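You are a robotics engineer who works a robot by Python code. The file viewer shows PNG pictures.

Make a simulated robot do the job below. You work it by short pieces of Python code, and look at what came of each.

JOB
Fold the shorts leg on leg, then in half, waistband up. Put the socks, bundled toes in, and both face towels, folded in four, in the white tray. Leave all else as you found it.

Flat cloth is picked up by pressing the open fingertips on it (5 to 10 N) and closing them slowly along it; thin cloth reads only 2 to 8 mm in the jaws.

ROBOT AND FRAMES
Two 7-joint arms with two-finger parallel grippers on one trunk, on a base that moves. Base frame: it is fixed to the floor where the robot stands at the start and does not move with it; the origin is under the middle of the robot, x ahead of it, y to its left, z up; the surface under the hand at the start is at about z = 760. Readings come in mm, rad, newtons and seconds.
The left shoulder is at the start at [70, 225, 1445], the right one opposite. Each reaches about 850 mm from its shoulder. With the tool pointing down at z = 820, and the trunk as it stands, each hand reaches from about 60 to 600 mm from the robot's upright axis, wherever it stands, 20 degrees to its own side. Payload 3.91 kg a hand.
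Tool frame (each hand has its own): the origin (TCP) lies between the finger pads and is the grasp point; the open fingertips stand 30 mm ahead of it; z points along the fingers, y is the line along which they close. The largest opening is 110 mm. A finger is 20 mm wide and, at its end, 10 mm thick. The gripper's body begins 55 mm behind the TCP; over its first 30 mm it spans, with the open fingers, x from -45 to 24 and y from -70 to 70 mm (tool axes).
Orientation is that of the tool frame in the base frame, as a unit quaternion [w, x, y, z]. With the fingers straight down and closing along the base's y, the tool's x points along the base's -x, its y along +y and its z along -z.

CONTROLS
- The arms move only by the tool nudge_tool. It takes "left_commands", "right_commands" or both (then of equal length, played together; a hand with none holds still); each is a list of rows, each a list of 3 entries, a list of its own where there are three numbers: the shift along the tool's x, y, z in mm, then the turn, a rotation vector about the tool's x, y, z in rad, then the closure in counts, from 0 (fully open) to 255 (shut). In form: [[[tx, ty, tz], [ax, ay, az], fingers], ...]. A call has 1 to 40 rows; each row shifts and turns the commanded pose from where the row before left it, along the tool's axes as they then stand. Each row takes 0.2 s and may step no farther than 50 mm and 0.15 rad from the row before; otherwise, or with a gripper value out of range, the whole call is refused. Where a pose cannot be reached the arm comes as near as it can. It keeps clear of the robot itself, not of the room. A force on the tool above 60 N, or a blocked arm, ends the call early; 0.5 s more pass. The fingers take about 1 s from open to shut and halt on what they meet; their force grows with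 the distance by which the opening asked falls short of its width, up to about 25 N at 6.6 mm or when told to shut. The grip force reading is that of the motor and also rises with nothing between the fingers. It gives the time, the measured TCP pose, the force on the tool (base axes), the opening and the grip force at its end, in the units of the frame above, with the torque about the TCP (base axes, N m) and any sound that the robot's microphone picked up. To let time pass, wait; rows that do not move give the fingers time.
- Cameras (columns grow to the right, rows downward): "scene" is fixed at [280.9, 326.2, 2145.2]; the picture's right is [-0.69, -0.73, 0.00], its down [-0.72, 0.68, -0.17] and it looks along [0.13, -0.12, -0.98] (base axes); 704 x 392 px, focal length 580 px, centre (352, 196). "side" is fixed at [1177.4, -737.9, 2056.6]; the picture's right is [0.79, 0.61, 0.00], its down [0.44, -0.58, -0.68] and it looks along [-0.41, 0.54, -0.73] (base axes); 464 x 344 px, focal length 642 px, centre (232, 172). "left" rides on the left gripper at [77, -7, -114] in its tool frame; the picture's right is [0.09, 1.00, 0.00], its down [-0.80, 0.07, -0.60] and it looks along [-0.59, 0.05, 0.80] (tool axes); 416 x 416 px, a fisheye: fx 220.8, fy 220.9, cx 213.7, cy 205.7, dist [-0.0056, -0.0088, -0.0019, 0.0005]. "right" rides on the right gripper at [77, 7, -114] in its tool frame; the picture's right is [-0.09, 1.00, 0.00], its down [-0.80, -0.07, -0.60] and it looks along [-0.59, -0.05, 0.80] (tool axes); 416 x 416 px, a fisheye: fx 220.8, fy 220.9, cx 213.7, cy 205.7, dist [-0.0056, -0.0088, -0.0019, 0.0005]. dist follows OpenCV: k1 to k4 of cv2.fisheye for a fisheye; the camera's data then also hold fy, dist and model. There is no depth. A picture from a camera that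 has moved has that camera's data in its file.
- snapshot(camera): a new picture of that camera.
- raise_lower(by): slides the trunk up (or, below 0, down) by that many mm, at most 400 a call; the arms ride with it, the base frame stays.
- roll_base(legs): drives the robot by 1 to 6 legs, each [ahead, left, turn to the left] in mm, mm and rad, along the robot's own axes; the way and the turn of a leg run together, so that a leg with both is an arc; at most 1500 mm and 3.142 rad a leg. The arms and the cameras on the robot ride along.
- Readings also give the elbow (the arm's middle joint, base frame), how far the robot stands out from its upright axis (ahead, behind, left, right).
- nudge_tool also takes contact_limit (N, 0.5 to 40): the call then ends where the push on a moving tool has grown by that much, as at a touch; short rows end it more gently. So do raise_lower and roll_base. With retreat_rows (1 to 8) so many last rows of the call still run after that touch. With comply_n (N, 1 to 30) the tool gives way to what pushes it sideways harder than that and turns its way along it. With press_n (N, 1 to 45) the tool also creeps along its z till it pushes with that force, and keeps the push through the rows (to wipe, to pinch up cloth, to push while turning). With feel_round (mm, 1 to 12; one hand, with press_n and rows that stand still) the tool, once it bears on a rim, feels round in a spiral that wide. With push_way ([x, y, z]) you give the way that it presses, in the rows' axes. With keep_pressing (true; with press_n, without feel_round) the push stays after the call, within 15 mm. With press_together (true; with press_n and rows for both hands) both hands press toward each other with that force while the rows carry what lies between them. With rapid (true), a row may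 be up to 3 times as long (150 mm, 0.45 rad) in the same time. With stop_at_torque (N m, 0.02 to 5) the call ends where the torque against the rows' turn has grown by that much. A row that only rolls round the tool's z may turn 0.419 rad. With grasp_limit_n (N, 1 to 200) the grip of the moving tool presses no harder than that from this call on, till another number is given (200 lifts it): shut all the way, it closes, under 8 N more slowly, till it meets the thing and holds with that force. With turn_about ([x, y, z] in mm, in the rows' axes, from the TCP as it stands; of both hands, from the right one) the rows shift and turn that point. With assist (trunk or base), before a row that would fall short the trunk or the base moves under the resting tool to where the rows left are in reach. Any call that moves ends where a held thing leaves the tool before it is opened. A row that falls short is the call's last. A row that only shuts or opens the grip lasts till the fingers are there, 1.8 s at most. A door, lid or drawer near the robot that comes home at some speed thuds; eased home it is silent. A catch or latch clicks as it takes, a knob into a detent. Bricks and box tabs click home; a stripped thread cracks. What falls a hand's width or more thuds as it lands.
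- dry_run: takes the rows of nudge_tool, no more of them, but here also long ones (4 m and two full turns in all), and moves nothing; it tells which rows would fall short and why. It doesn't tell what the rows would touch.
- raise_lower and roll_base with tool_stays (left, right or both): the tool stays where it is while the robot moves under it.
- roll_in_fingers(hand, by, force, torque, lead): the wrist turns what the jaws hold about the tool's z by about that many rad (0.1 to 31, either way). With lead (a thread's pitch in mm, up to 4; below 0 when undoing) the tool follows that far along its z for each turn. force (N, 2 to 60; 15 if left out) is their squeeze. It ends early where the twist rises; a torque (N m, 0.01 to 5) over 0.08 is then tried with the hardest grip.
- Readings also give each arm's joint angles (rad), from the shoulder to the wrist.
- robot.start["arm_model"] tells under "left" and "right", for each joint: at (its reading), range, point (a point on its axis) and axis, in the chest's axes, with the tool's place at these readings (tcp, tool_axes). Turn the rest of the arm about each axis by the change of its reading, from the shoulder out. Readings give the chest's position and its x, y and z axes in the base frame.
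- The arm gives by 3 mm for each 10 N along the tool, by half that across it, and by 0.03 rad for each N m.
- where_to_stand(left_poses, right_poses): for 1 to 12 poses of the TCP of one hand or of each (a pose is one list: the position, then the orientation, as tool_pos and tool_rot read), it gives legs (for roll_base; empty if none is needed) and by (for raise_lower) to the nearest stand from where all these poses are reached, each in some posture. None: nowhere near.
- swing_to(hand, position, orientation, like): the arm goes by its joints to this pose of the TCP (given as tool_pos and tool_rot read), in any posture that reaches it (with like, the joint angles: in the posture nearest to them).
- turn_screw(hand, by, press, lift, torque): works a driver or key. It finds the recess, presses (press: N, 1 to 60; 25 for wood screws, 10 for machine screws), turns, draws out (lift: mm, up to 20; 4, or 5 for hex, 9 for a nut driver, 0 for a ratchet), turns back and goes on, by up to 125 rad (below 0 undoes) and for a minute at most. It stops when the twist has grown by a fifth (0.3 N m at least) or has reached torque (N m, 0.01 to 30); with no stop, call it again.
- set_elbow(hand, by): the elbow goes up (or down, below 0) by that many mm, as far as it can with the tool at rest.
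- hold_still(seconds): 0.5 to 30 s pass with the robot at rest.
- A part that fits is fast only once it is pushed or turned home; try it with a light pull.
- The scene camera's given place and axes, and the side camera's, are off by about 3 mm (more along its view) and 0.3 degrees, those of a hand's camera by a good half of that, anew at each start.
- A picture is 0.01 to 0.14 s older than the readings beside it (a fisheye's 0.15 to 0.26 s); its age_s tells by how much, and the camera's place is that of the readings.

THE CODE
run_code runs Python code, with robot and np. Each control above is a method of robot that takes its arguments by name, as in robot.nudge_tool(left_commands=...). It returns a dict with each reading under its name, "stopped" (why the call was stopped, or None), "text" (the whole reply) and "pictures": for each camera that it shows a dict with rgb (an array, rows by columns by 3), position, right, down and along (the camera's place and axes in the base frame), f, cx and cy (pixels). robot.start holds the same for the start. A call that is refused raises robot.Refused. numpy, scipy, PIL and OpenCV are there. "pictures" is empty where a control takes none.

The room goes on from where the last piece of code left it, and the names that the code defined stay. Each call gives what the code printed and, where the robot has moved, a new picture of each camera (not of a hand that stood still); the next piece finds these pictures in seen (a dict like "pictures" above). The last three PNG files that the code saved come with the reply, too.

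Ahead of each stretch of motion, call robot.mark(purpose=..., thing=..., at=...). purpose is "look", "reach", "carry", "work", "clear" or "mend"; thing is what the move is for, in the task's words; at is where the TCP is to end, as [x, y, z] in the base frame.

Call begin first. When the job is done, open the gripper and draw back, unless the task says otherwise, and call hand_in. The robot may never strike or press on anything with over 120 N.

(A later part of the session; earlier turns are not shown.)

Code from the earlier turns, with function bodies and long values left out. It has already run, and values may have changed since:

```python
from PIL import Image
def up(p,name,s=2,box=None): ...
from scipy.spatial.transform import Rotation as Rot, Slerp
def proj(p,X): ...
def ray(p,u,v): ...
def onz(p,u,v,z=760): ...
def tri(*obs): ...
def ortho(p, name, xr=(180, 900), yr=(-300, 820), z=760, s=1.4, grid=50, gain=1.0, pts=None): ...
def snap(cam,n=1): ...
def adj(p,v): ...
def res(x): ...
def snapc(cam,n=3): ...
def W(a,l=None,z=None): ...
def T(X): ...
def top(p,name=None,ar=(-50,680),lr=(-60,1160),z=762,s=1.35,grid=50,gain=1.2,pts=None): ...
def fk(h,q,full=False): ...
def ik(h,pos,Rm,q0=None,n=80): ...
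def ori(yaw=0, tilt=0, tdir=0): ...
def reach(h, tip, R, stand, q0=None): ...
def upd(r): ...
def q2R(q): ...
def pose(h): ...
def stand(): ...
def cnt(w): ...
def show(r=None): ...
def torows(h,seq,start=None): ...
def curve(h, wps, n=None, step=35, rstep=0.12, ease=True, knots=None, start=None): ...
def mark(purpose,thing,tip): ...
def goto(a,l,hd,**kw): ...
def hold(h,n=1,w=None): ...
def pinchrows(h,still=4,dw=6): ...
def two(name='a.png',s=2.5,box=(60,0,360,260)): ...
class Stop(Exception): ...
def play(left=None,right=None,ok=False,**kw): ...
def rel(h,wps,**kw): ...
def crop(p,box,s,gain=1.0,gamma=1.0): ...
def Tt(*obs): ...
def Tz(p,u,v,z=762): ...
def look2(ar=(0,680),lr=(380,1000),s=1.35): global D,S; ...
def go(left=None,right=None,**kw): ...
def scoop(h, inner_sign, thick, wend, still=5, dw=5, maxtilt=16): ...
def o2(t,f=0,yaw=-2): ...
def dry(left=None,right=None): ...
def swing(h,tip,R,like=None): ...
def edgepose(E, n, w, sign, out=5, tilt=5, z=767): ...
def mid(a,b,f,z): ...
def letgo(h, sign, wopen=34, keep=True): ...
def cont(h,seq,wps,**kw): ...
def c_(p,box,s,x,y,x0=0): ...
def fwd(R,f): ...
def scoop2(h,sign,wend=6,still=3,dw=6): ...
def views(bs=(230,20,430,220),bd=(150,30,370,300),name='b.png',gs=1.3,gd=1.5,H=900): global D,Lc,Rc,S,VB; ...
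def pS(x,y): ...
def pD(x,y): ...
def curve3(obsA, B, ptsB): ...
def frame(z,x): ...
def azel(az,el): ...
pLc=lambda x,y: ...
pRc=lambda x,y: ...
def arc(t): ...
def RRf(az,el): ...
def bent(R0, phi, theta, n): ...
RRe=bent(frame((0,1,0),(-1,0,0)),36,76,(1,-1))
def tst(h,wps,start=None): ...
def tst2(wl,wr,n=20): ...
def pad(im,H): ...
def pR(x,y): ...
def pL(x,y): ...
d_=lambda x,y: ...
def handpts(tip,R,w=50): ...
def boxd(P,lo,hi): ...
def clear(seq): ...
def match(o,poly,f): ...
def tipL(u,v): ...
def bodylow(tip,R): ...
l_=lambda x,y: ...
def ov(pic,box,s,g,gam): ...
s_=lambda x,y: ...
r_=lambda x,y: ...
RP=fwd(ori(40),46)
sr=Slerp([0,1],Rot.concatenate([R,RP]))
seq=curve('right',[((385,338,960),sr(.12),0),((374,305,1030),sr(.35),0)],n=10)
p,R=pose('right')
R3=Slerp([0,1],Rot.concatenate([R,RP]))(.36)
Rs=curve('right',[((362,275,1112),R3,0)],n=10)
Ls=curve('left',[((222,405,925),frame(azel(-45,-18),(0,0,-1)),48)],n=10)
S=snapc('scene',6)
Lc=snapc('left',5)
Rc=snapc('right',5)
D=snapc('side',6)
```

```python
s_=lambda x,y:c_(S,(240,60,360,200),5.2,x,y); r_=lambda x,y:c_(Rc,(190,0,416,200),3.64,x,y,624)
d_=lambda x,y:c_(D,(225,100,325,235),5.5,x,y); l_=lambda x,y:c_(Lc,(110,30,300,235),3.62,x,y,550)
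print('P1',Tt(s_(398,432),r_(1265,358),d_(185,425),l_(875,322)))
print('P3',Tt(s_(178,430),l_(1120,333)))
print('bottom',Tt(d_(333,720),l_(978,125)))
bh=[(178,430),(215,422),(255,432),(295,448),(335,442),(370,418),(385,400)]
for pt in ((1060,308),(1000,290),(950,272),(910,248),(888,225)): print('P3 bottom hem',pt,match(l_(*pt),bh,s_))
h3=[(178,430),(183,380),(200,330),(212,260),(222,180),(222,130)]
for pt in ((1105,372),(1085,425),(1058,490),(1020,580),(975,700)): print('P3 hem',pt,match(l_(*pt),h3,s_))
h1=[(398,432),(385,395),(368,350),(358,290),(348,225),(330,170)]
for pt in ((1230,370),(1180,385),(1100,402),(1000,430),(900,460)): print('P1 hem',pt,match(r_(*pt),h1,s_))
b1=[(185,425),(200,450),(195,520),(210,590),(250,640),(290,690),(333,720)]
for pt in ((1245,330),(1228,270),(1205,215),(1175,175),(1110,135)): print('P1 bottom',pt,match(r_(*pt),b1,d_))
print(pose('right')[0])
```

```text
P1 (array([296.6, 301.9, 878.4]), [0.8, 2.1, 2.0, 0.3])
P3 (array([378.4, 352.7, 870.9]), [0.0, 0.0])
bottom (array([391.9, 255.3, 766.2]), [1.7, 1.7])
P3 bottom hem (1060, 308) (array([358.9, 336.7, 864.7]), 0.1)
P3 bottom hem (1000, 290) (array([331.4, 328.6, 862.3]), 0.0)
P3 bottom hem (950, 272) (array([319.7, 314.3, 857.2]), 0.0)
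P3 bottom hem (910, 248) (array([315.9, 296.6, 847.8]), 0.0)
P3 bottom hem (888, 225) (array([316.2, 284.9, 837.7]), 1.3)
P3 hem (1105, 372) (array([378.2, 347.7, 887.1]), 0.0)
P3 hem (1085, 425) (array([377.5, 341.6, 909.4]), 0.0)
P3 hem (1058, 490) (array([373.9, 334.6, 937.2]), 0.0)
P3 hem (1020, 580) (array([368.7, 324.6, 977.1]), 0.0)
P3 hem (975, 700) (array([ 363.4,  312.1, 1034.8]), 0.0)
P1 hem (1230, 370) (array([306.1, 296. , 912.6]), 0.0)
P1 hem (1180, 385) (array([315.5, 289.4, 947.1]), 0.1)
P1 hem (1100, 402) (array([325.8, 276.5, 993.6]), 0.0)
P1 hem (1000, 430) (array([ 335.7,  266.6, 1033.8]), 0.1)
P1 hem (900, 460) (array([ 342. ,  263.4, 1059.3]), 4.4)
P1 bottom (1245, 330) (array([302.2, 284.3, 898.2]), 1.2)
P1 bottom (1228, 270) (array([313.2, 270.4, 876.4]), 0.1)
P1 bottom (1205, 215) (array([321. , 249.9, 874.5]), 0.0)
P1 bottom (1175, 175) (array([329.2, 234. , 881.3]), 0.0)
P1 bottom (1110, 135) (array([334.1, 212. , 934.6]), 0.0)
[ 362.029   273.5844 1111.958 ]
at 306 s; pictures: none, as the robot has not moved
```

```python
p,R=pose('right')
R4=Rot.from_euler('z',42,degrees=True)*R
Rs=curve('right',[((358,272,1132),R4,0)],n=12)
Ls=curve('left',[((280,432,930),frame(azel(-72,-16),(0,0,-1)),48),((330,432,932),frame(azel(-95,-15),(0,0,-1)),48)],n=12)
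print(clear(Rs))
r=go(Ls,Rs)
S=snapc('scene',6); Lc=snapc('left',5); Rc=snapc('right',5); D=snapc('side',6)
Image.fromarray(np.hstack([crop(S,(230,60,350,200),5.2,1.6,.85),crop(Rc,(190,0,416,200),3.64,1.5,.8)])).save('a.png')
Image.fromarray(np.hstack([crop(D,(225,90,325,225),5.5,1.8,.85),crop(Lc,(110,30,300,235),3.62,1.9,0.75)[:742]])).save('b.png')
```

```text
[(88, 343), (87, 344), (87, 346), (87, 348), (86, 350), (86, 352), (86, 354), (86, 356), (86, 357), (86, 359), (86, 361), (86, 362)]
DRY 12 every row is in reach
stopped: None ["left joints allow a turn about the tool's z of: [4.363, -2.967]", "right joints allow a turn about the tool's z of: [2.618, -3.316]", 'stops so far: 1']
left tip [330.3 431.4 931.9] z [-0.09 -0.96 -0.26] x [ 0.02  0.26 -0.97] w 48.0 gf 0.0 F [-4.3 -0.3  1.8] elb [ 125.  788. 1236.] q [ 1.22  0.82 -2.06  1.37  0.13  0.97  0.96]
right tip [ 358.9  271.4 1132.2] z [ 0.4   0.62 -0.67] x [ 0.62 -0.73 -0.31] w 2.6 gf 25.2 F [ 1.7 -0.2 -3.2] elb [  61. -132. 1282.] q [ 1.26  1.13 -1.16  2.13 -0.91 -0.01  0.37]
stand [-147.6  353.5   -0.4 1318.8] t 309.2
at 310 s; pictures: scene, right, left, side, a.png, b.png
```

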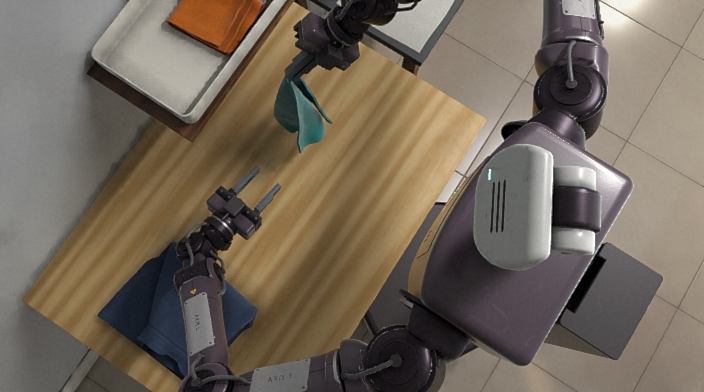

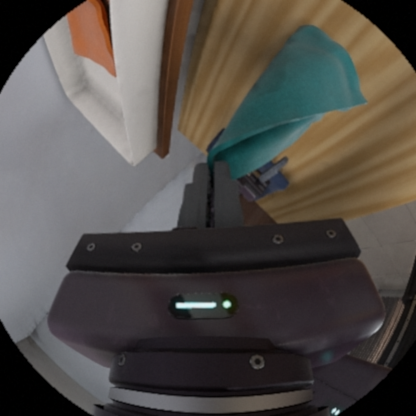

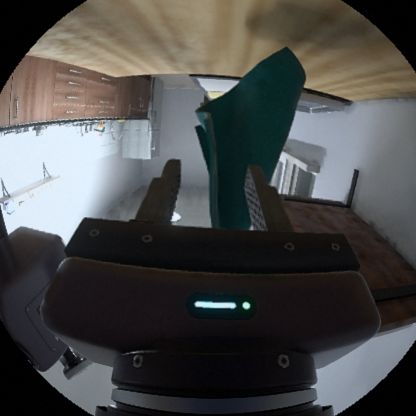

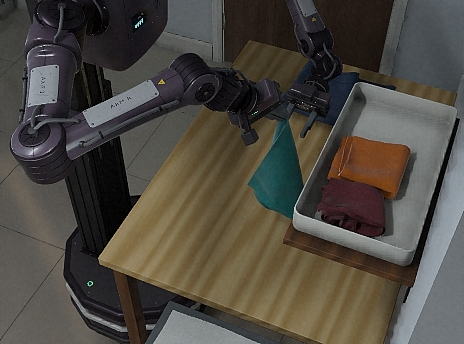

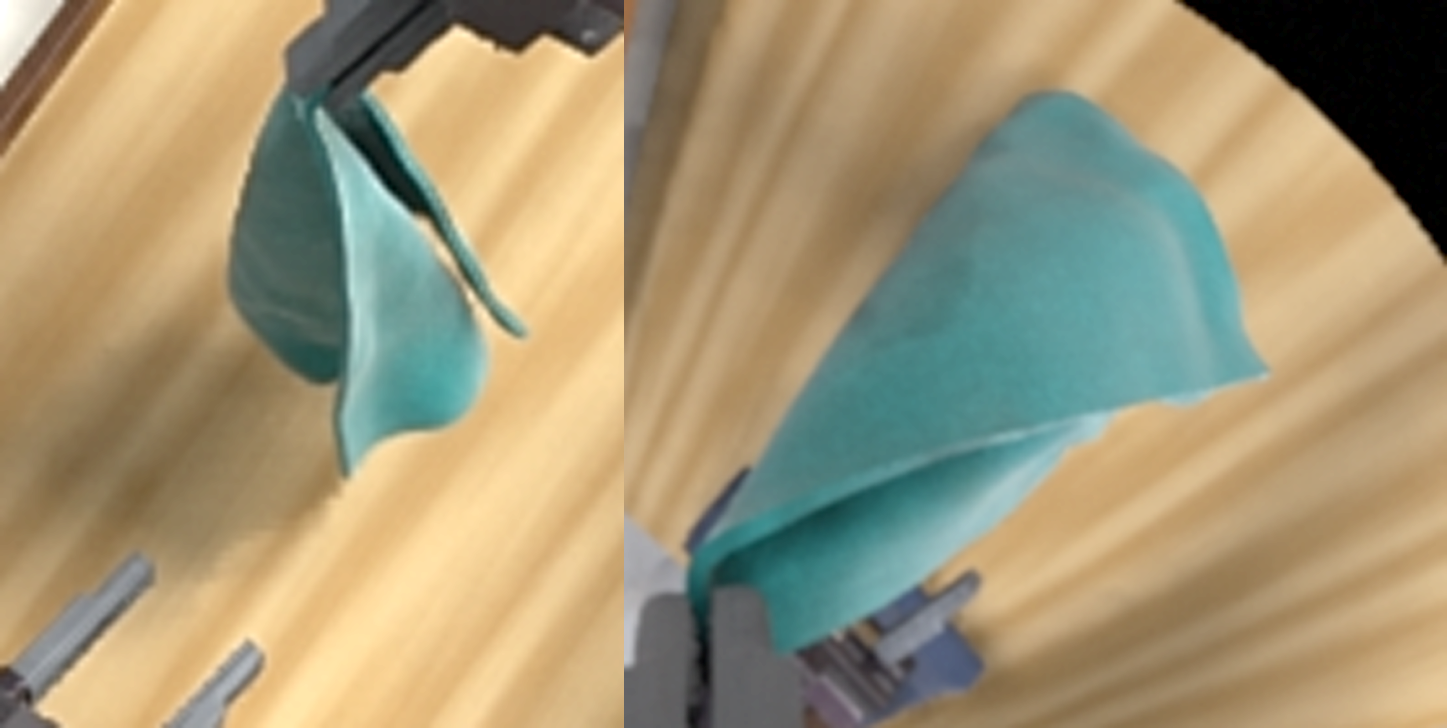

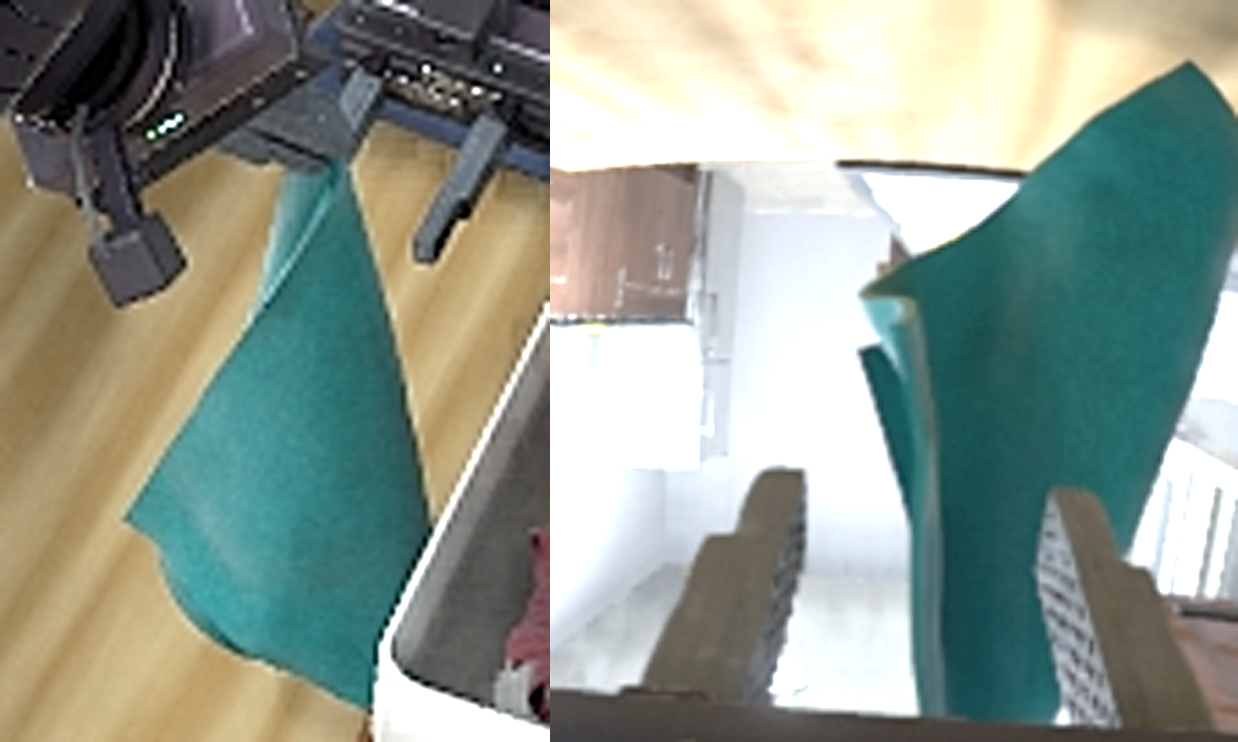

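```python
s_=lambda x,y:c_(S,(230,60,350,200),5.2,x,y); l_=lambda x,y:c_(Lc,(110,30,300,235),3.62,x,y,550)
P3,e=Tt(s_(346,478),l_(912,305)); print('P3',P3,e)
h3=[(346,478),(340,430),(346,380),(350,300),(345,220),(325,140)]
for pt in ((918,345),(924,390),(932,450),(936,520)): print('hem',pt,match(l_(*pt),h3,s_))
bh=[(346,478),(365,452),(395,434),(440,426),(470,408),(485,370)]
for pt in ((905,298),(890,296),(872,296)): print('bottom',pt,match(l_(*pt),bh,s_))
for pt in bh: print(Tz(*s_(*pt),P3[2]-6))
```

```text
P3 [317.6 345.8 887.2] [2.7, 2.7]
hem (918, 345) (array([317.8, 347.3, 898.7]), 0.0)
hem (924, 390) (array([320.6, 342.7, 912.6]), 0.0)
hem (932, 450) (array([324.3, 336.4, 932. ]), 0.1)
hem (936, 520) (array([327.3, 323.4, 957.9]), 0.0)
bottom (905, 298) (array([309.4, 312.3, 882.9]), 0.0)
bottom (890, 296) (array([303.6, 306.4, 882.3]), 0.0)
bottom (872, 296) (array([295.4, 293.1, 882.1]), 0.0)
[321.7 344.6 881.2]
[321.2 330.5 881.2]
[314.8 316.8 881.2]
[300.5 303.2 881.2]
[294.  289.4 881.2]
[298.  271.7 881.2]
at 310 s; pictures: none, as the robot has not moved
```

```python
R=frame(azel(-96,-15),(0,0,-1)); tg=np.array([317.5,319,903.])
seq=curve('left',[(tg-45*R.as_matrix()[:,2],R,46),(tg,R,44)],n=8)
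mark('reach','teal face towel',tg)
r=go(seq)
S=snapc('scene',6); Lc=snapc('left',5); Rc=snapc('right',5); D=snapc('side',6)
Image.fromarray(np.hstack([crop(S,(260,100,350,190),8,1.6,.85),crop(Lc,(140,90,290,235),4.97,2.1,0.7)[:720]])).save('a.png')
```

```text
DRY 8 every row is in reach
stopped: None ["left joints allow a turn about the tool's z of: [4.363, -3.142]", 'stops so far: 1']
left tip [317.5 319.3 903.1] z [-0.1  -0.96 -0.26] x [ 0.03  0.26 -0.97] w 45.0 gf 0.0 F [-1.7 -0.4  1.6] elb [ 156.  732. 1202.] q [ 1.13  0.59 -2.03  1.32  0.16  0.78  0.98]
right tip [ 358.1  271.3 1132.3] z [ 0.4   0.62 -0.67] x [ 0.62 -0.73 -0.31] w 2.6 gf 25.0 F [ 2.7  0.1 -2.5] elb [  60. -133. 1282.] q [ 1.26  1.13 -1.16  2.13 -0.91 -0.02  0.38]
stand [-147.6  353.5   -0.4 1319. ] t 312.6
at 313 s; pictures: scene, left, side, a.png
```

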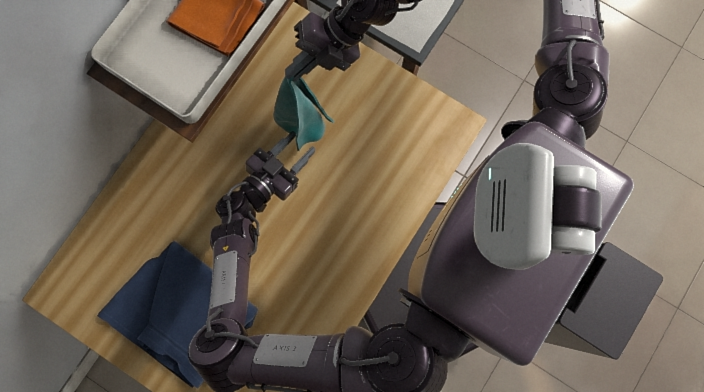

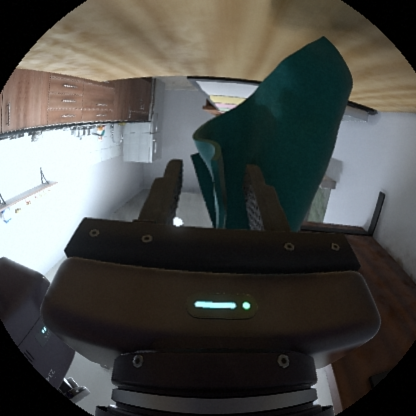

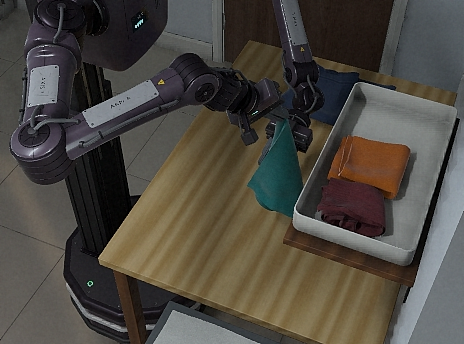

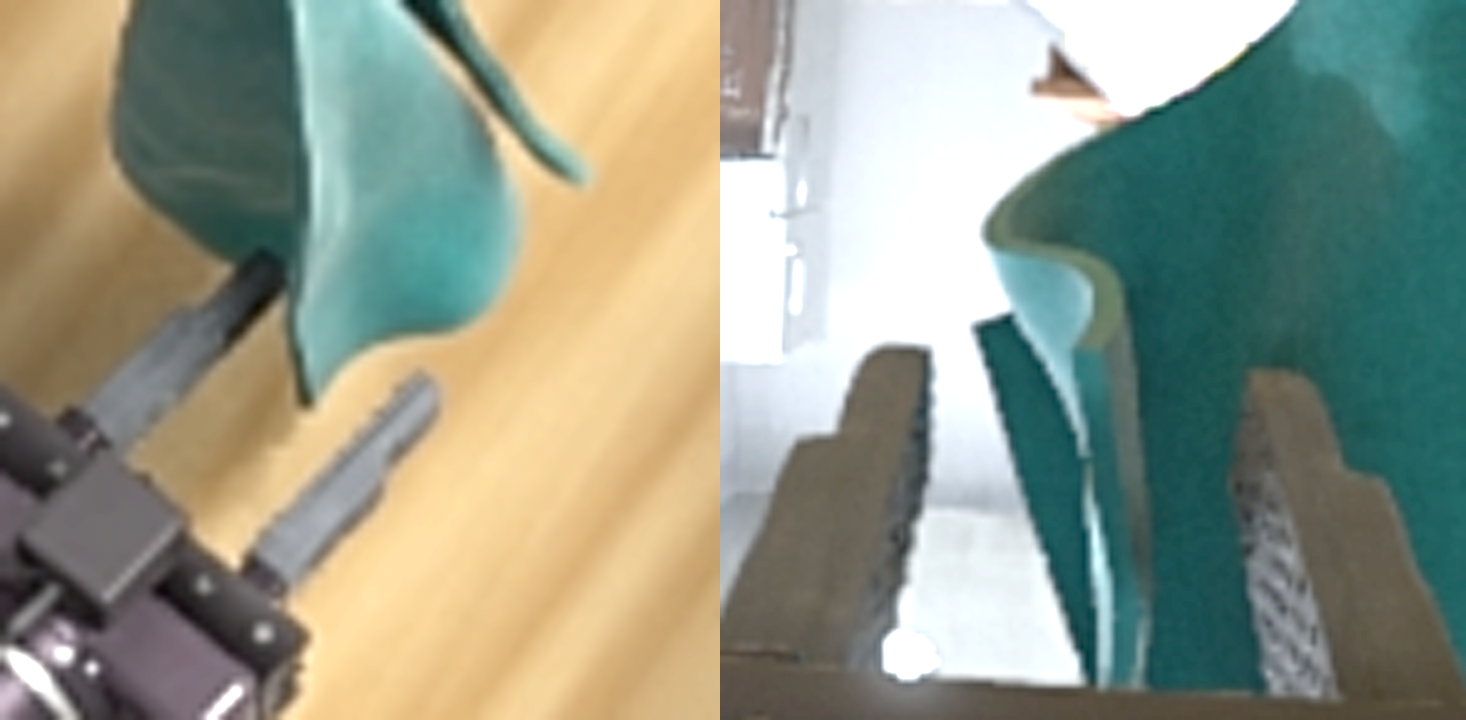

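```python
s_=lambda x,y:c_(S,(260,100,350,190),8,x,y); l_=lambda x,y:c_(Lc,(140,90,290,235),4.97,x,y,720)
p,R=pose('left'); X,e=Tt(s_(306,405),l_(1097,345)); print(X,e,((X-p)@R.as_matrix()).round(1))
r=play(hold('left',1,24)+hold('left',3,0))
S=snapc('scene',6); Lc=snapc('left',5)
Image.fromarray(np.hstack([crop(S,(260,100,350,190),8,1.6,.85),crop(Lc,(140,90,290,235),4.97,2.1,0.7)[:720]])).save('a.png')
pl0,Rl0=pose('left'); pr0,Rr0=pose('right'); print(np.linalg.norm(pl0-pr0))
```

```text
[318.  341.4 889.9] [0.1, 0.1] [ 18.5  -1.7 -17.8]
stopped: None ["left joints allow a turn about the tool's z of: [4.363, -3.142]", 'stops so far: 1']
left tip [317.5 319.3 903.8] z [-0.1  -0.96 -0.26] x [ 0.03  0.26 -0.97] w 2.8 gf 25.2 F [-1.9 -1.5  1.5] elb [ 156.  732. 1202.] q [ 1.14  0.59 -2.03  1.32  0.16  0.78  0.99]
right tip [ 358.1  271.4 1132.3] z [ 0.4   0.62 -0.67] x [ 0.62 -0.73 -0.31] w 2.6 gf 25.3 F [ 2.9  0.1 -2.5] elb [  60. -133. 1282.] q [ 1.26  1.13 -1.16  2.13 -0.91 -0.02  0.38]
stand [-147.6  353.5   -0.4 1319. ] t 314.6
236.89728553106508
at 315 s; pictures: scene, left, side, a.png
```

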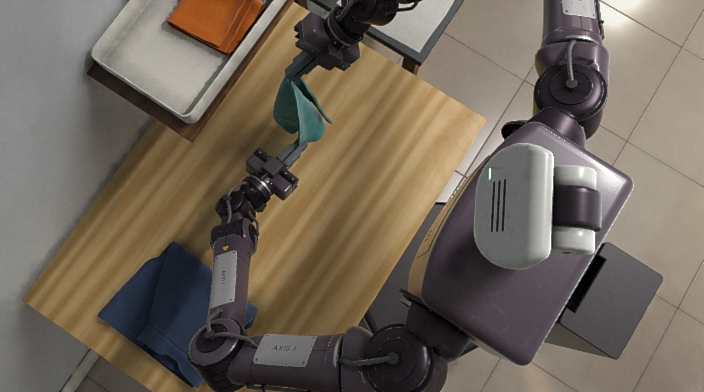

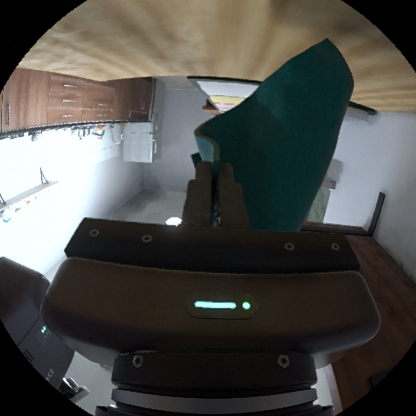

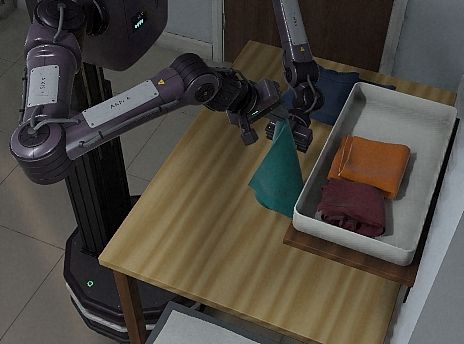

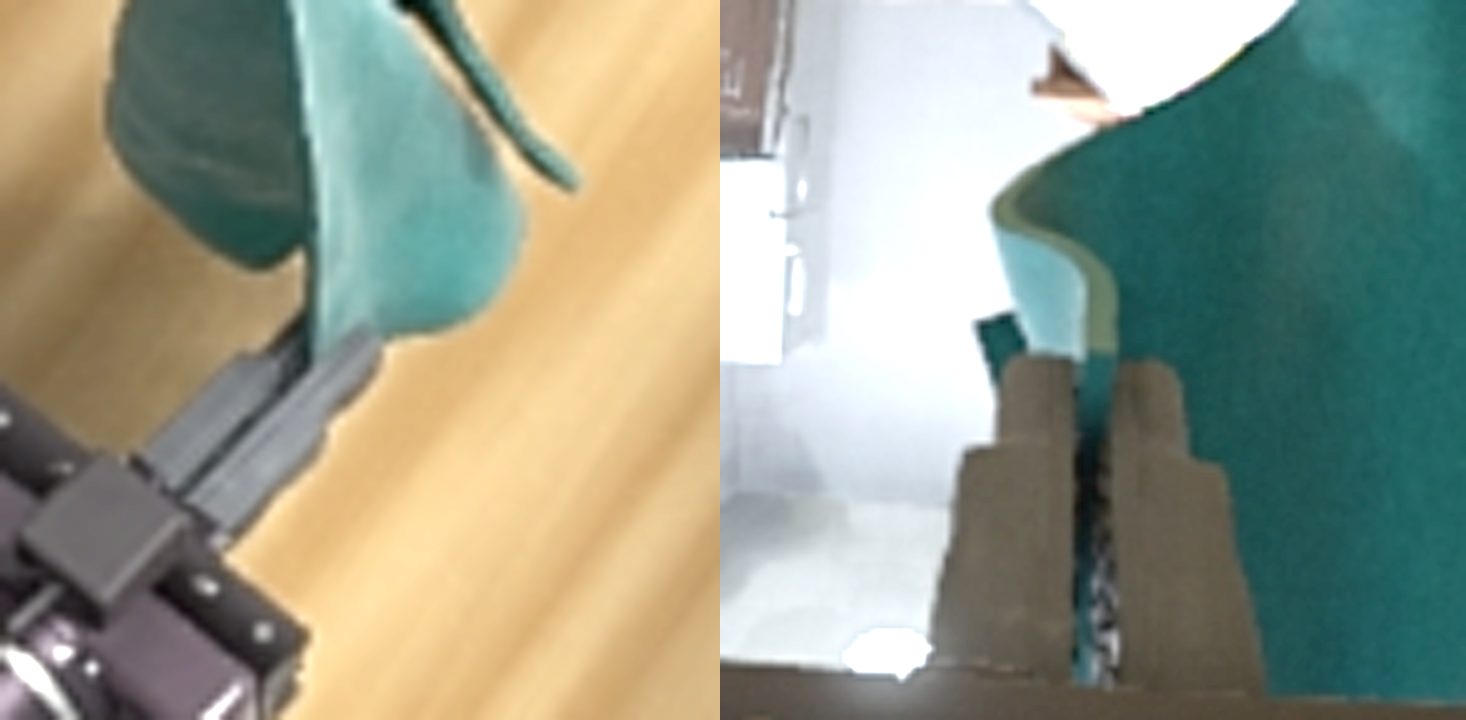

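```python
def mkspread(pr,dl,RRs,RLs,n=18):
    pr=np.array(pr,float); d0=pl0-pr0; d1=np.array(dl,float)
    ang=np.arccos(d0@d1/np.linalg.norm(d0)/np.linalg.norm(d1)); ax=np.cross(d0,d1); ax/=np.linalg.norm(ax)
    sl=Slerp([0,1],Rot.concatenate([Rl0,RLs])); sr=Slerp([0,1],Rot.concatenate([Rr0,RRs]))
    ts=np.arange(1,n+1)/n; ts=np.clip(0.6*ts+0.4*(3*ts**2-2*ts**3),0,1); Ls=[];Rs=[]
    for t in ts:
        q=pr0+(pr-pr0)*[t,t,t*t]; d=Rot.from_rotvec(ax*ang*t).apply(d0)
        d*=(np.linalg.norm(d0)*(1-t)+np.linalg.norm(d1)*t-22*np.sin(np.pi*t)**.7)/np.linalg.norm(d) if t<1 else np.linalg.norm(d1)/np.linalg.norm(d)
        Ls.append((q+d,sl(t),0)); Rs.append((q,sr(t),0))
    return Ls,Rs
for pr,az,el in (((362,250,1070),50,-28),((368,255,1070),50,-28),((362,250,1070),60,-30),((370,262,1050),55,-30)):
    Ls,Rs=mkspread(pr,(3,229,-2),frame(azel(az,el),(0,0,-1)),ori(-90,25,0))
    tx=dry(Ls,Rs); print(pr,az,tx[:250])
    if 'every' in tx: break
mark('work','teal face towel',Ls[-1][0])
r=go(Ls,Rs)
views(bs=(200,20,430,260),bd=(150,50,370,300)); two(box=(0,0,416,300),s=2)
```

```text
(362, 250, 1070) 50 every row is in reach
DRY 18 every row is in reach
stopped: None ["left joints allow a turn about the tool's z of: [4.538, -1.745]", "right joints allow a turn about the tool's z of: [1.745, -4.189]", 'stops so far: 1']
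left tip [ 365.7  479.5 1067.9] z [ 0.42 -0.   -0.91] x [ 0.  1. -0.] w 2.8 gf 24.1 F [ 2.2 -0.2 -1.3] elb [ 152.  734. 1440.] q [ 2.1   0.59 -2.11  2.05 -1.1  -0.15  1.4 ]
right tip [ 362.8  251.  1070. ] z [ 0.58  0.67 -0.46] x [-0.29 -0.36 -0.89] w 2.6 gf 24.7 F [ 3.  -0.  -0.2] elb [  -3. -153. 1257.] q [ 0.81  1.3  -1.16  2.18 -0.31 -0.11  1.23]
stand [-147.6  353.5   -0.4 1318.8] t 319.3
at 320 s; pictures: scene, right, left, side, b.png, a.png
```

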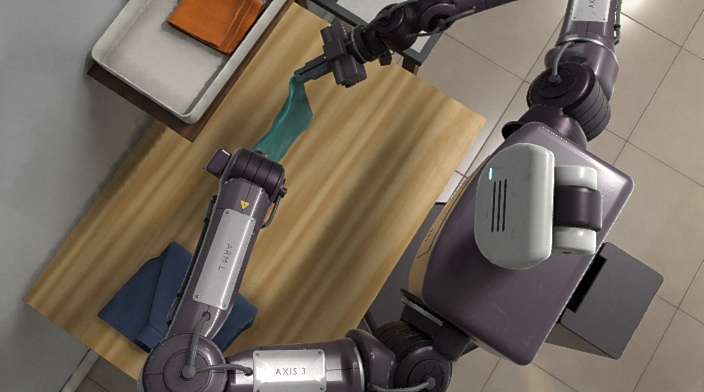

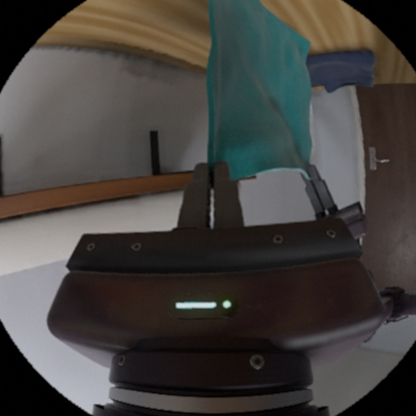

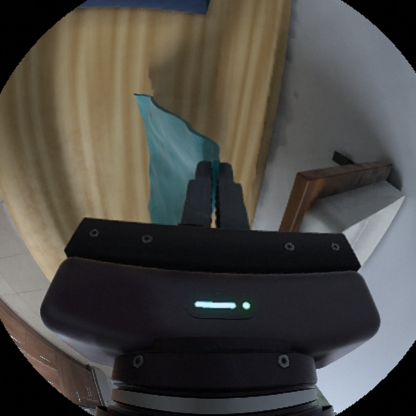

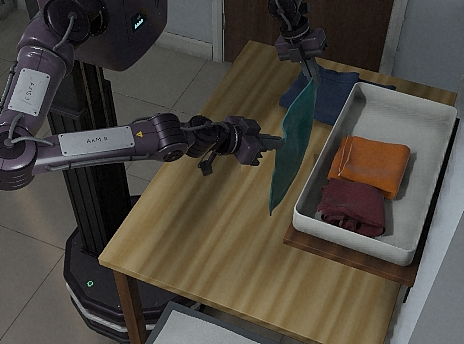

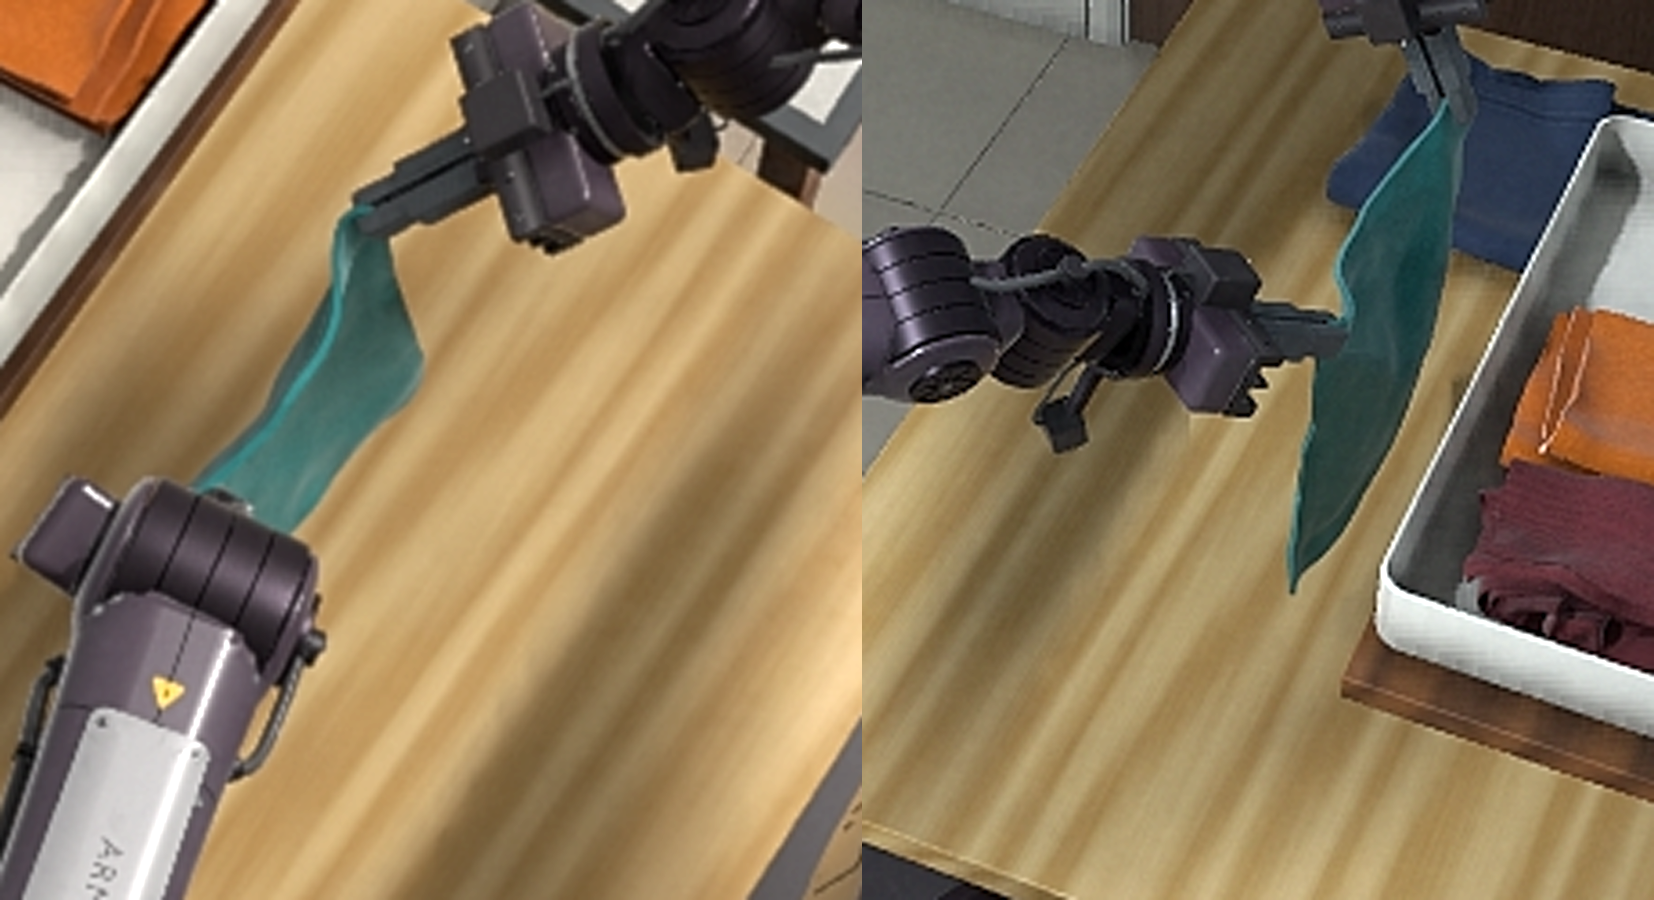

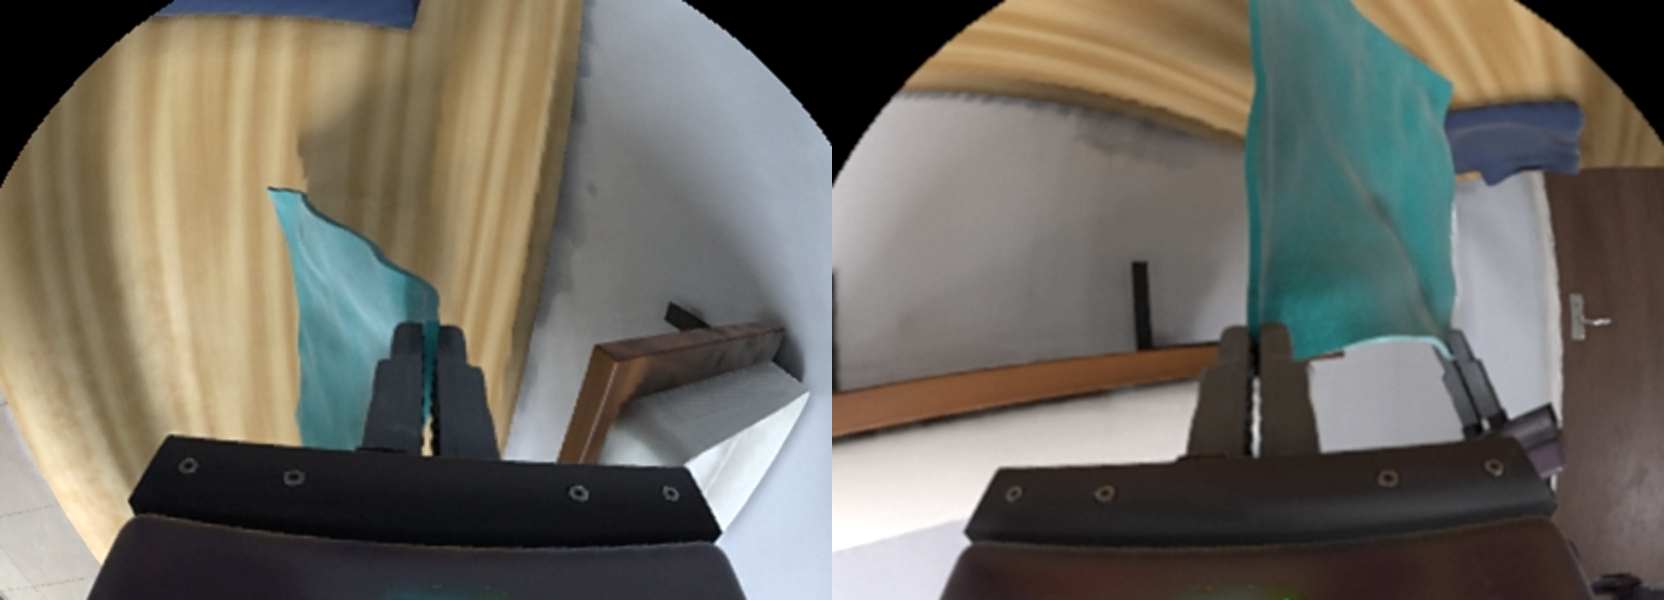

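```python
print('P1',Tt(pS(422,358),pD(1293,592)))
print('P4',Tt(pL(268,188),pR(1453,85)))
hr=[(1453,85),(1447,110),(1444,135),(1451,170),(1455,220),(1455,280),(1450,320)]
for pt in ((285,189),(303,193),(320,213),(350,230),(380,250),(420,280)): print('left hem',match(pL(*pt),hr,pR))
hd=[(1293,592),(1290,560),(1295,500),(1300,470),(1311,430),(1314,380)]
for pt in ((415,340),(408,318),(398,285),(390,250)): print('right hem',match(pS(*pt),hd,pD))
bd=[(1293,592),(1305,570),(1335,540),(1360,500),(1385,455),(1410,390),(1430,330)]
for pt in ((420,380),(405,405),(370,430),(340,465),(310,510)): print('bottom',match(pS(*pt),bd,pD))
```

```text
P1 (array([350.8, 241.5, 826.3]), [0.7, 0.7])
P4 (array([334.7, 508.2, 833.5]), [1.1, 1.1])
left hem (array([344.7, 508.9, 852.2]), 0.1)
left hem (array([354. , 508.5, 878.8]), 0.0)
left hem (array([355.1, 503.2, 931.8]), 0.0)
left hem (array([359.4, 503.6, 983.2]), 0.1)
left hem (array([ 363. ,  502.4, 1018.8]), 0.1)
left hem (array([ 368.3,  498.8, 1050.1]), 0.1)
right hem (array([343.6, 252.1, 902.3]), 0.0)
right hem (array([345.9, 251.5, 937.4]), 0.0)
right hem (array([351.7, 247.7, 976. ]), 0.0)
right hem (array([ 352.6,  246.7, 1028.1]), 0.0)
bottom (array([347.3, 251.8, 814.4]), 0.0)
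bottom (array([346.8, 270.1, 811.2]), 0.1)
bottom (array([355.4, 296.8, 815.9]), 0.1)
bottom (array([358.8, 325.7, 814.4]), 0.1)
bottom (array([359.3, 359.5, 809.3]), 0.1)
at 320 s; pictures: none, as the robot has not moved
```

```python
pa=[(354,1036),(328,1014),(283,990),(230,956),(187,912),(176,891)]
k=[0,.13,.27,.46,.68,.9,1]
Ls=curve('left',[((a+2,480+min(i,3),z-2),ori(-90,t,0),0) for i,((a,z),t) in enumerate(zip(pa,(24,22,20,18,12,8)))],n=19,knots=k)
Rs=curve('right',[((a,251-min(i,2)*.5,z),RRf(az,el),0) for i,((a,z),(az,el)) in enumerate(zip(pa,((51,-28),(52,-28),(55,-30),(58,-33),(60,-36),(60,-38))))],n=19,knots=k)
mark('work','teal face towel',Rs[-1][0])
r=go(Ls,Rs)
look2(ar=(50,500),lr=(130,600),s=1.8); two(box=(0,0,416,300),s=2)
```

```text
DRY 19 every row is in reach
stopped: None ["left joints allow a turn about the tool's z of: [4.712, -1.571]", "right joints allow a turn about the tool's z of: [2.269, -3.665]", 'stops so far: 1']
left tip [177.5 482.8 888.8] z [ 0.14 -0.   -0.99] x [-0.  1. -0.] w 2.8 gf 24.8 F [ 0.3 -0.1  0.4] elb [ 183.  734. 1320.] q [ 1.63  0.59 -2.2   2.22 -1.04 -0.45  1.54]
right tip [174.4 249.7 892.4] z [ 0.39  0.68 -0.62] x [-0.32 -0.53 -0.79] w 2.6 gf 25.0 F [ 3.6  0.5 -0.4] elb [ -43. -158. 1245.] q [ 0.45  1.36 -1.51  2.22  0.02 -0.11  0.71]
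stand [-147.6  353.5   -0.4 1316.4] t 324.4
at 325 s; pictures: scene, right, left, side, b.png, a.png
```

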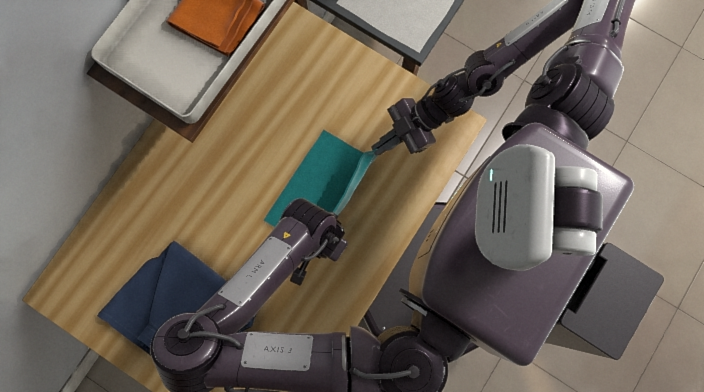

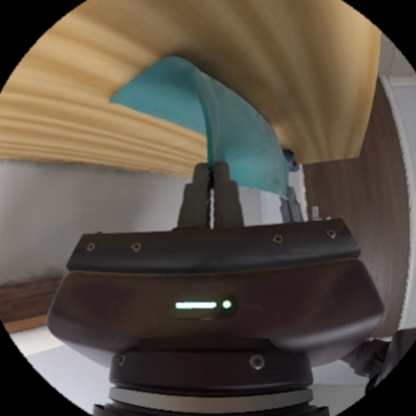

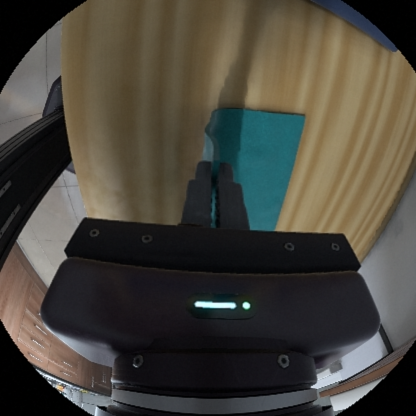

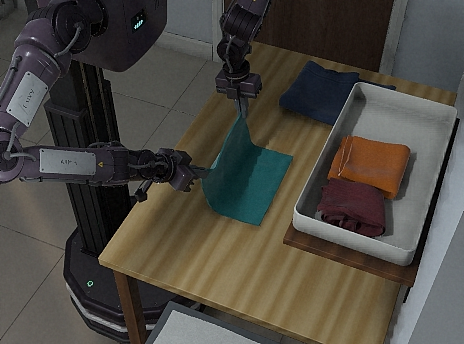

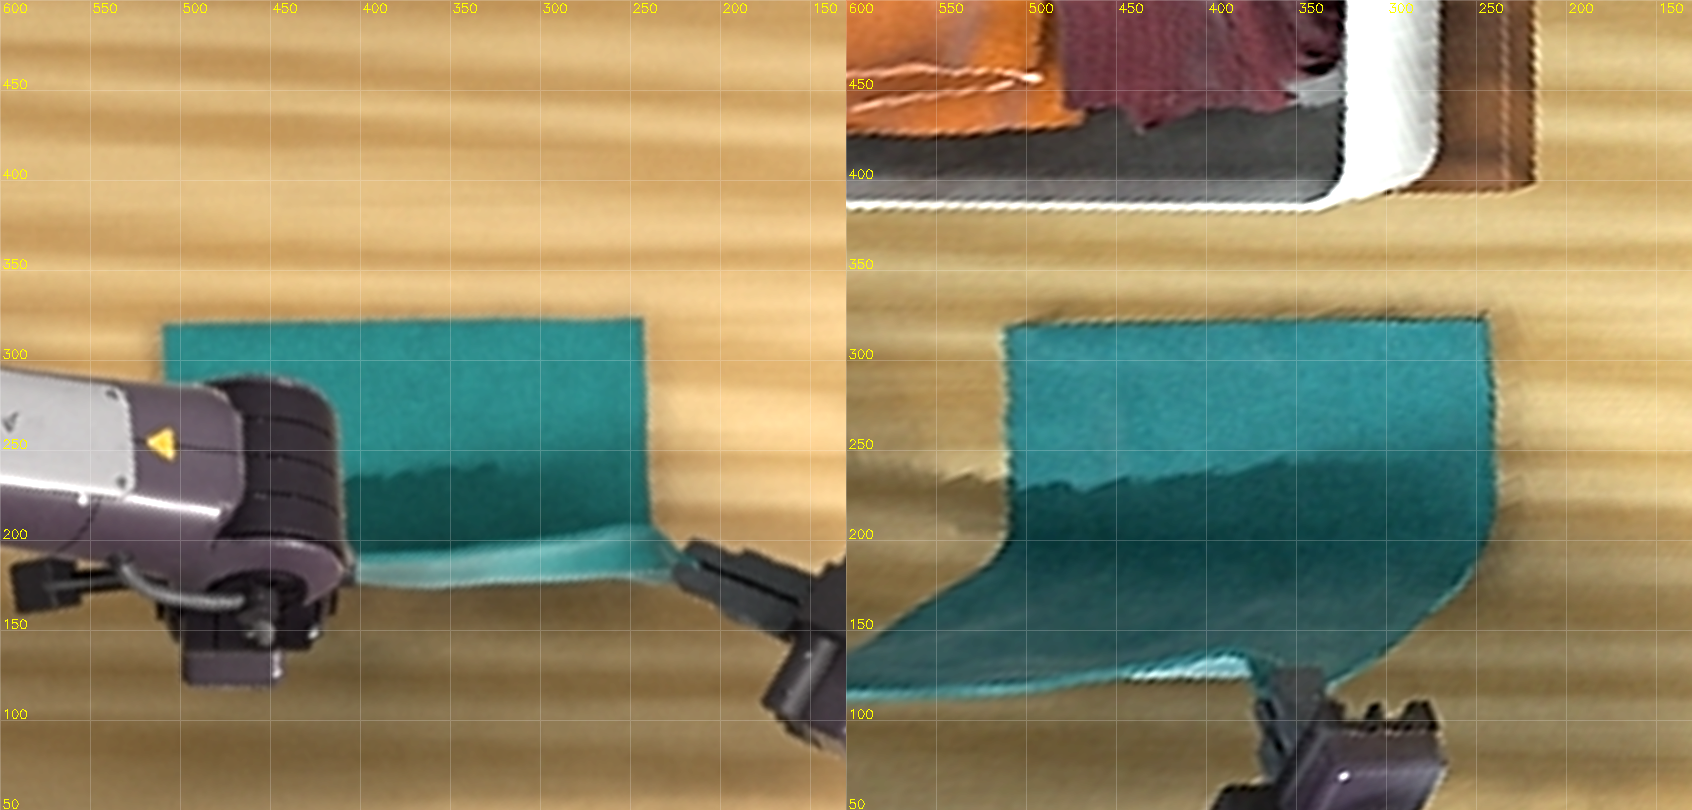

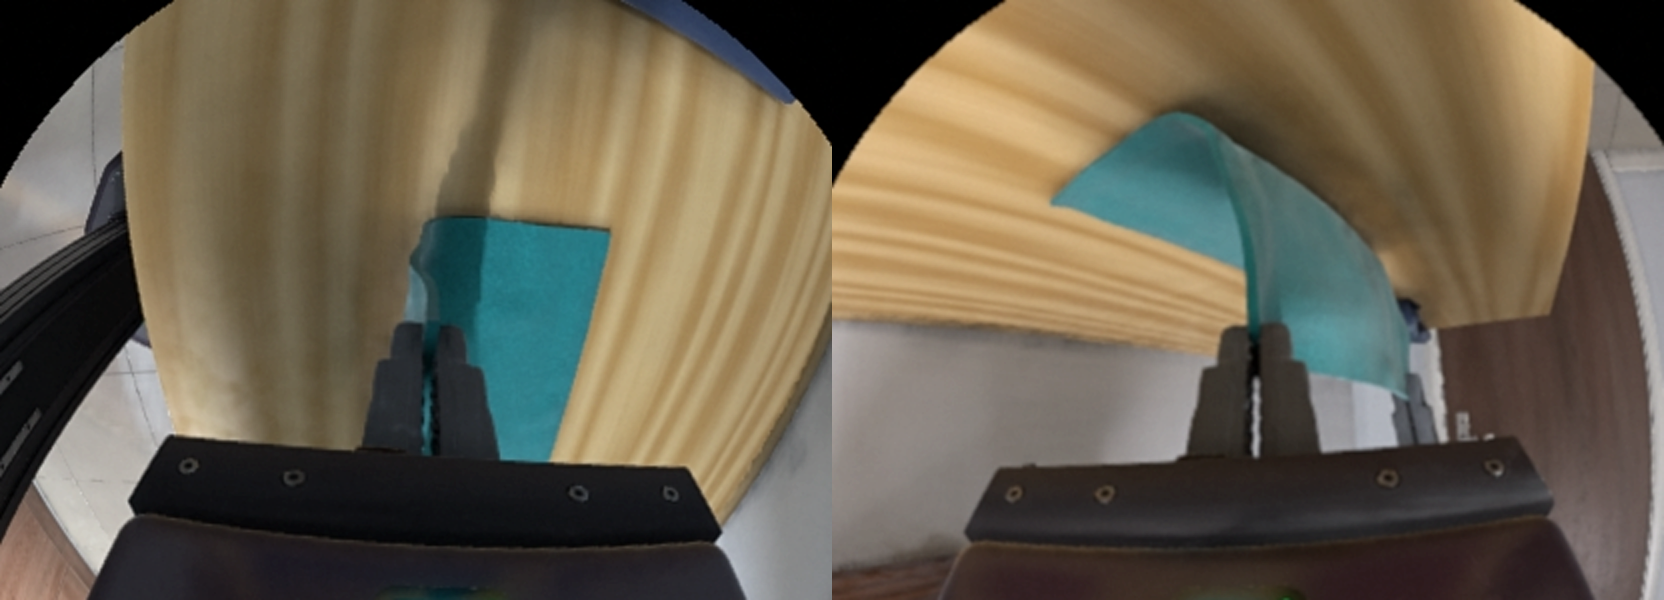

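```python
sr=Slerp([0,1],Rot.concatenate([pose('right')[1],RRe]))
pa=[(216,880),(262,842),(288,802),(296,776)]
k=[0,.25,.6,.86,1]
Ls=curve('left',[((a,l,z),ori(-90,t,0),0) for (a,z),l,t in zip(pa,(484.5,487,488.5,489.5),(0,-8,-14,-16))],n=14,knots=k)
Rs=curve('right',[((a+da,l,z+1),sr(t),0) for (a,z),l,da,t in zip(pa,(251,253,254,254.5),(1,5,8,9),(.3,.65,.92,1))],n=14,knots=k)
mark('work','teal face towel',Rs[-1][0])
r=go(Ls,Rs)
look2(ar=(100,450),lr=(170,570),s=2.1); two(box=(0,0,416,300),s=2)
```

```text
DRY 14 every row is in reach
stopped: None ["left joints allow a turn about the tool's z of: [4.189, -2.443]", "right joints allow a turn about the tool's z of: [2.967, -4.712]", 'stops so far: 1']
left tip [296.7 488.9 775.6] z [-0.27  0.   -0.96] x [0.01 1.   0.  ] w 2.8 gf 25.0 F [-1.3  0.9  0.7] elb [ 208.  643. 1244.] q [ 1.35  0.26 -2.17  1.15 -1.04  0.27  0.94]
right tip [305.5 254.7 777.6] z [ 0.36  0.5  -0.79] x [-0.73 -0.36 -0.57] w 2.6 gf 25.1 F [ 1.  -1.1 -0.2] elb [  39.  -89. 1152.] q [ 0.6   0.88 -1.4   1.66 -0.32 -0.24  1.27]
stand [-147.6  353.5   -0.4 1319.4] t 328.0
at 328 s; pictures: scene, right, left, side, b.png, a.png
```

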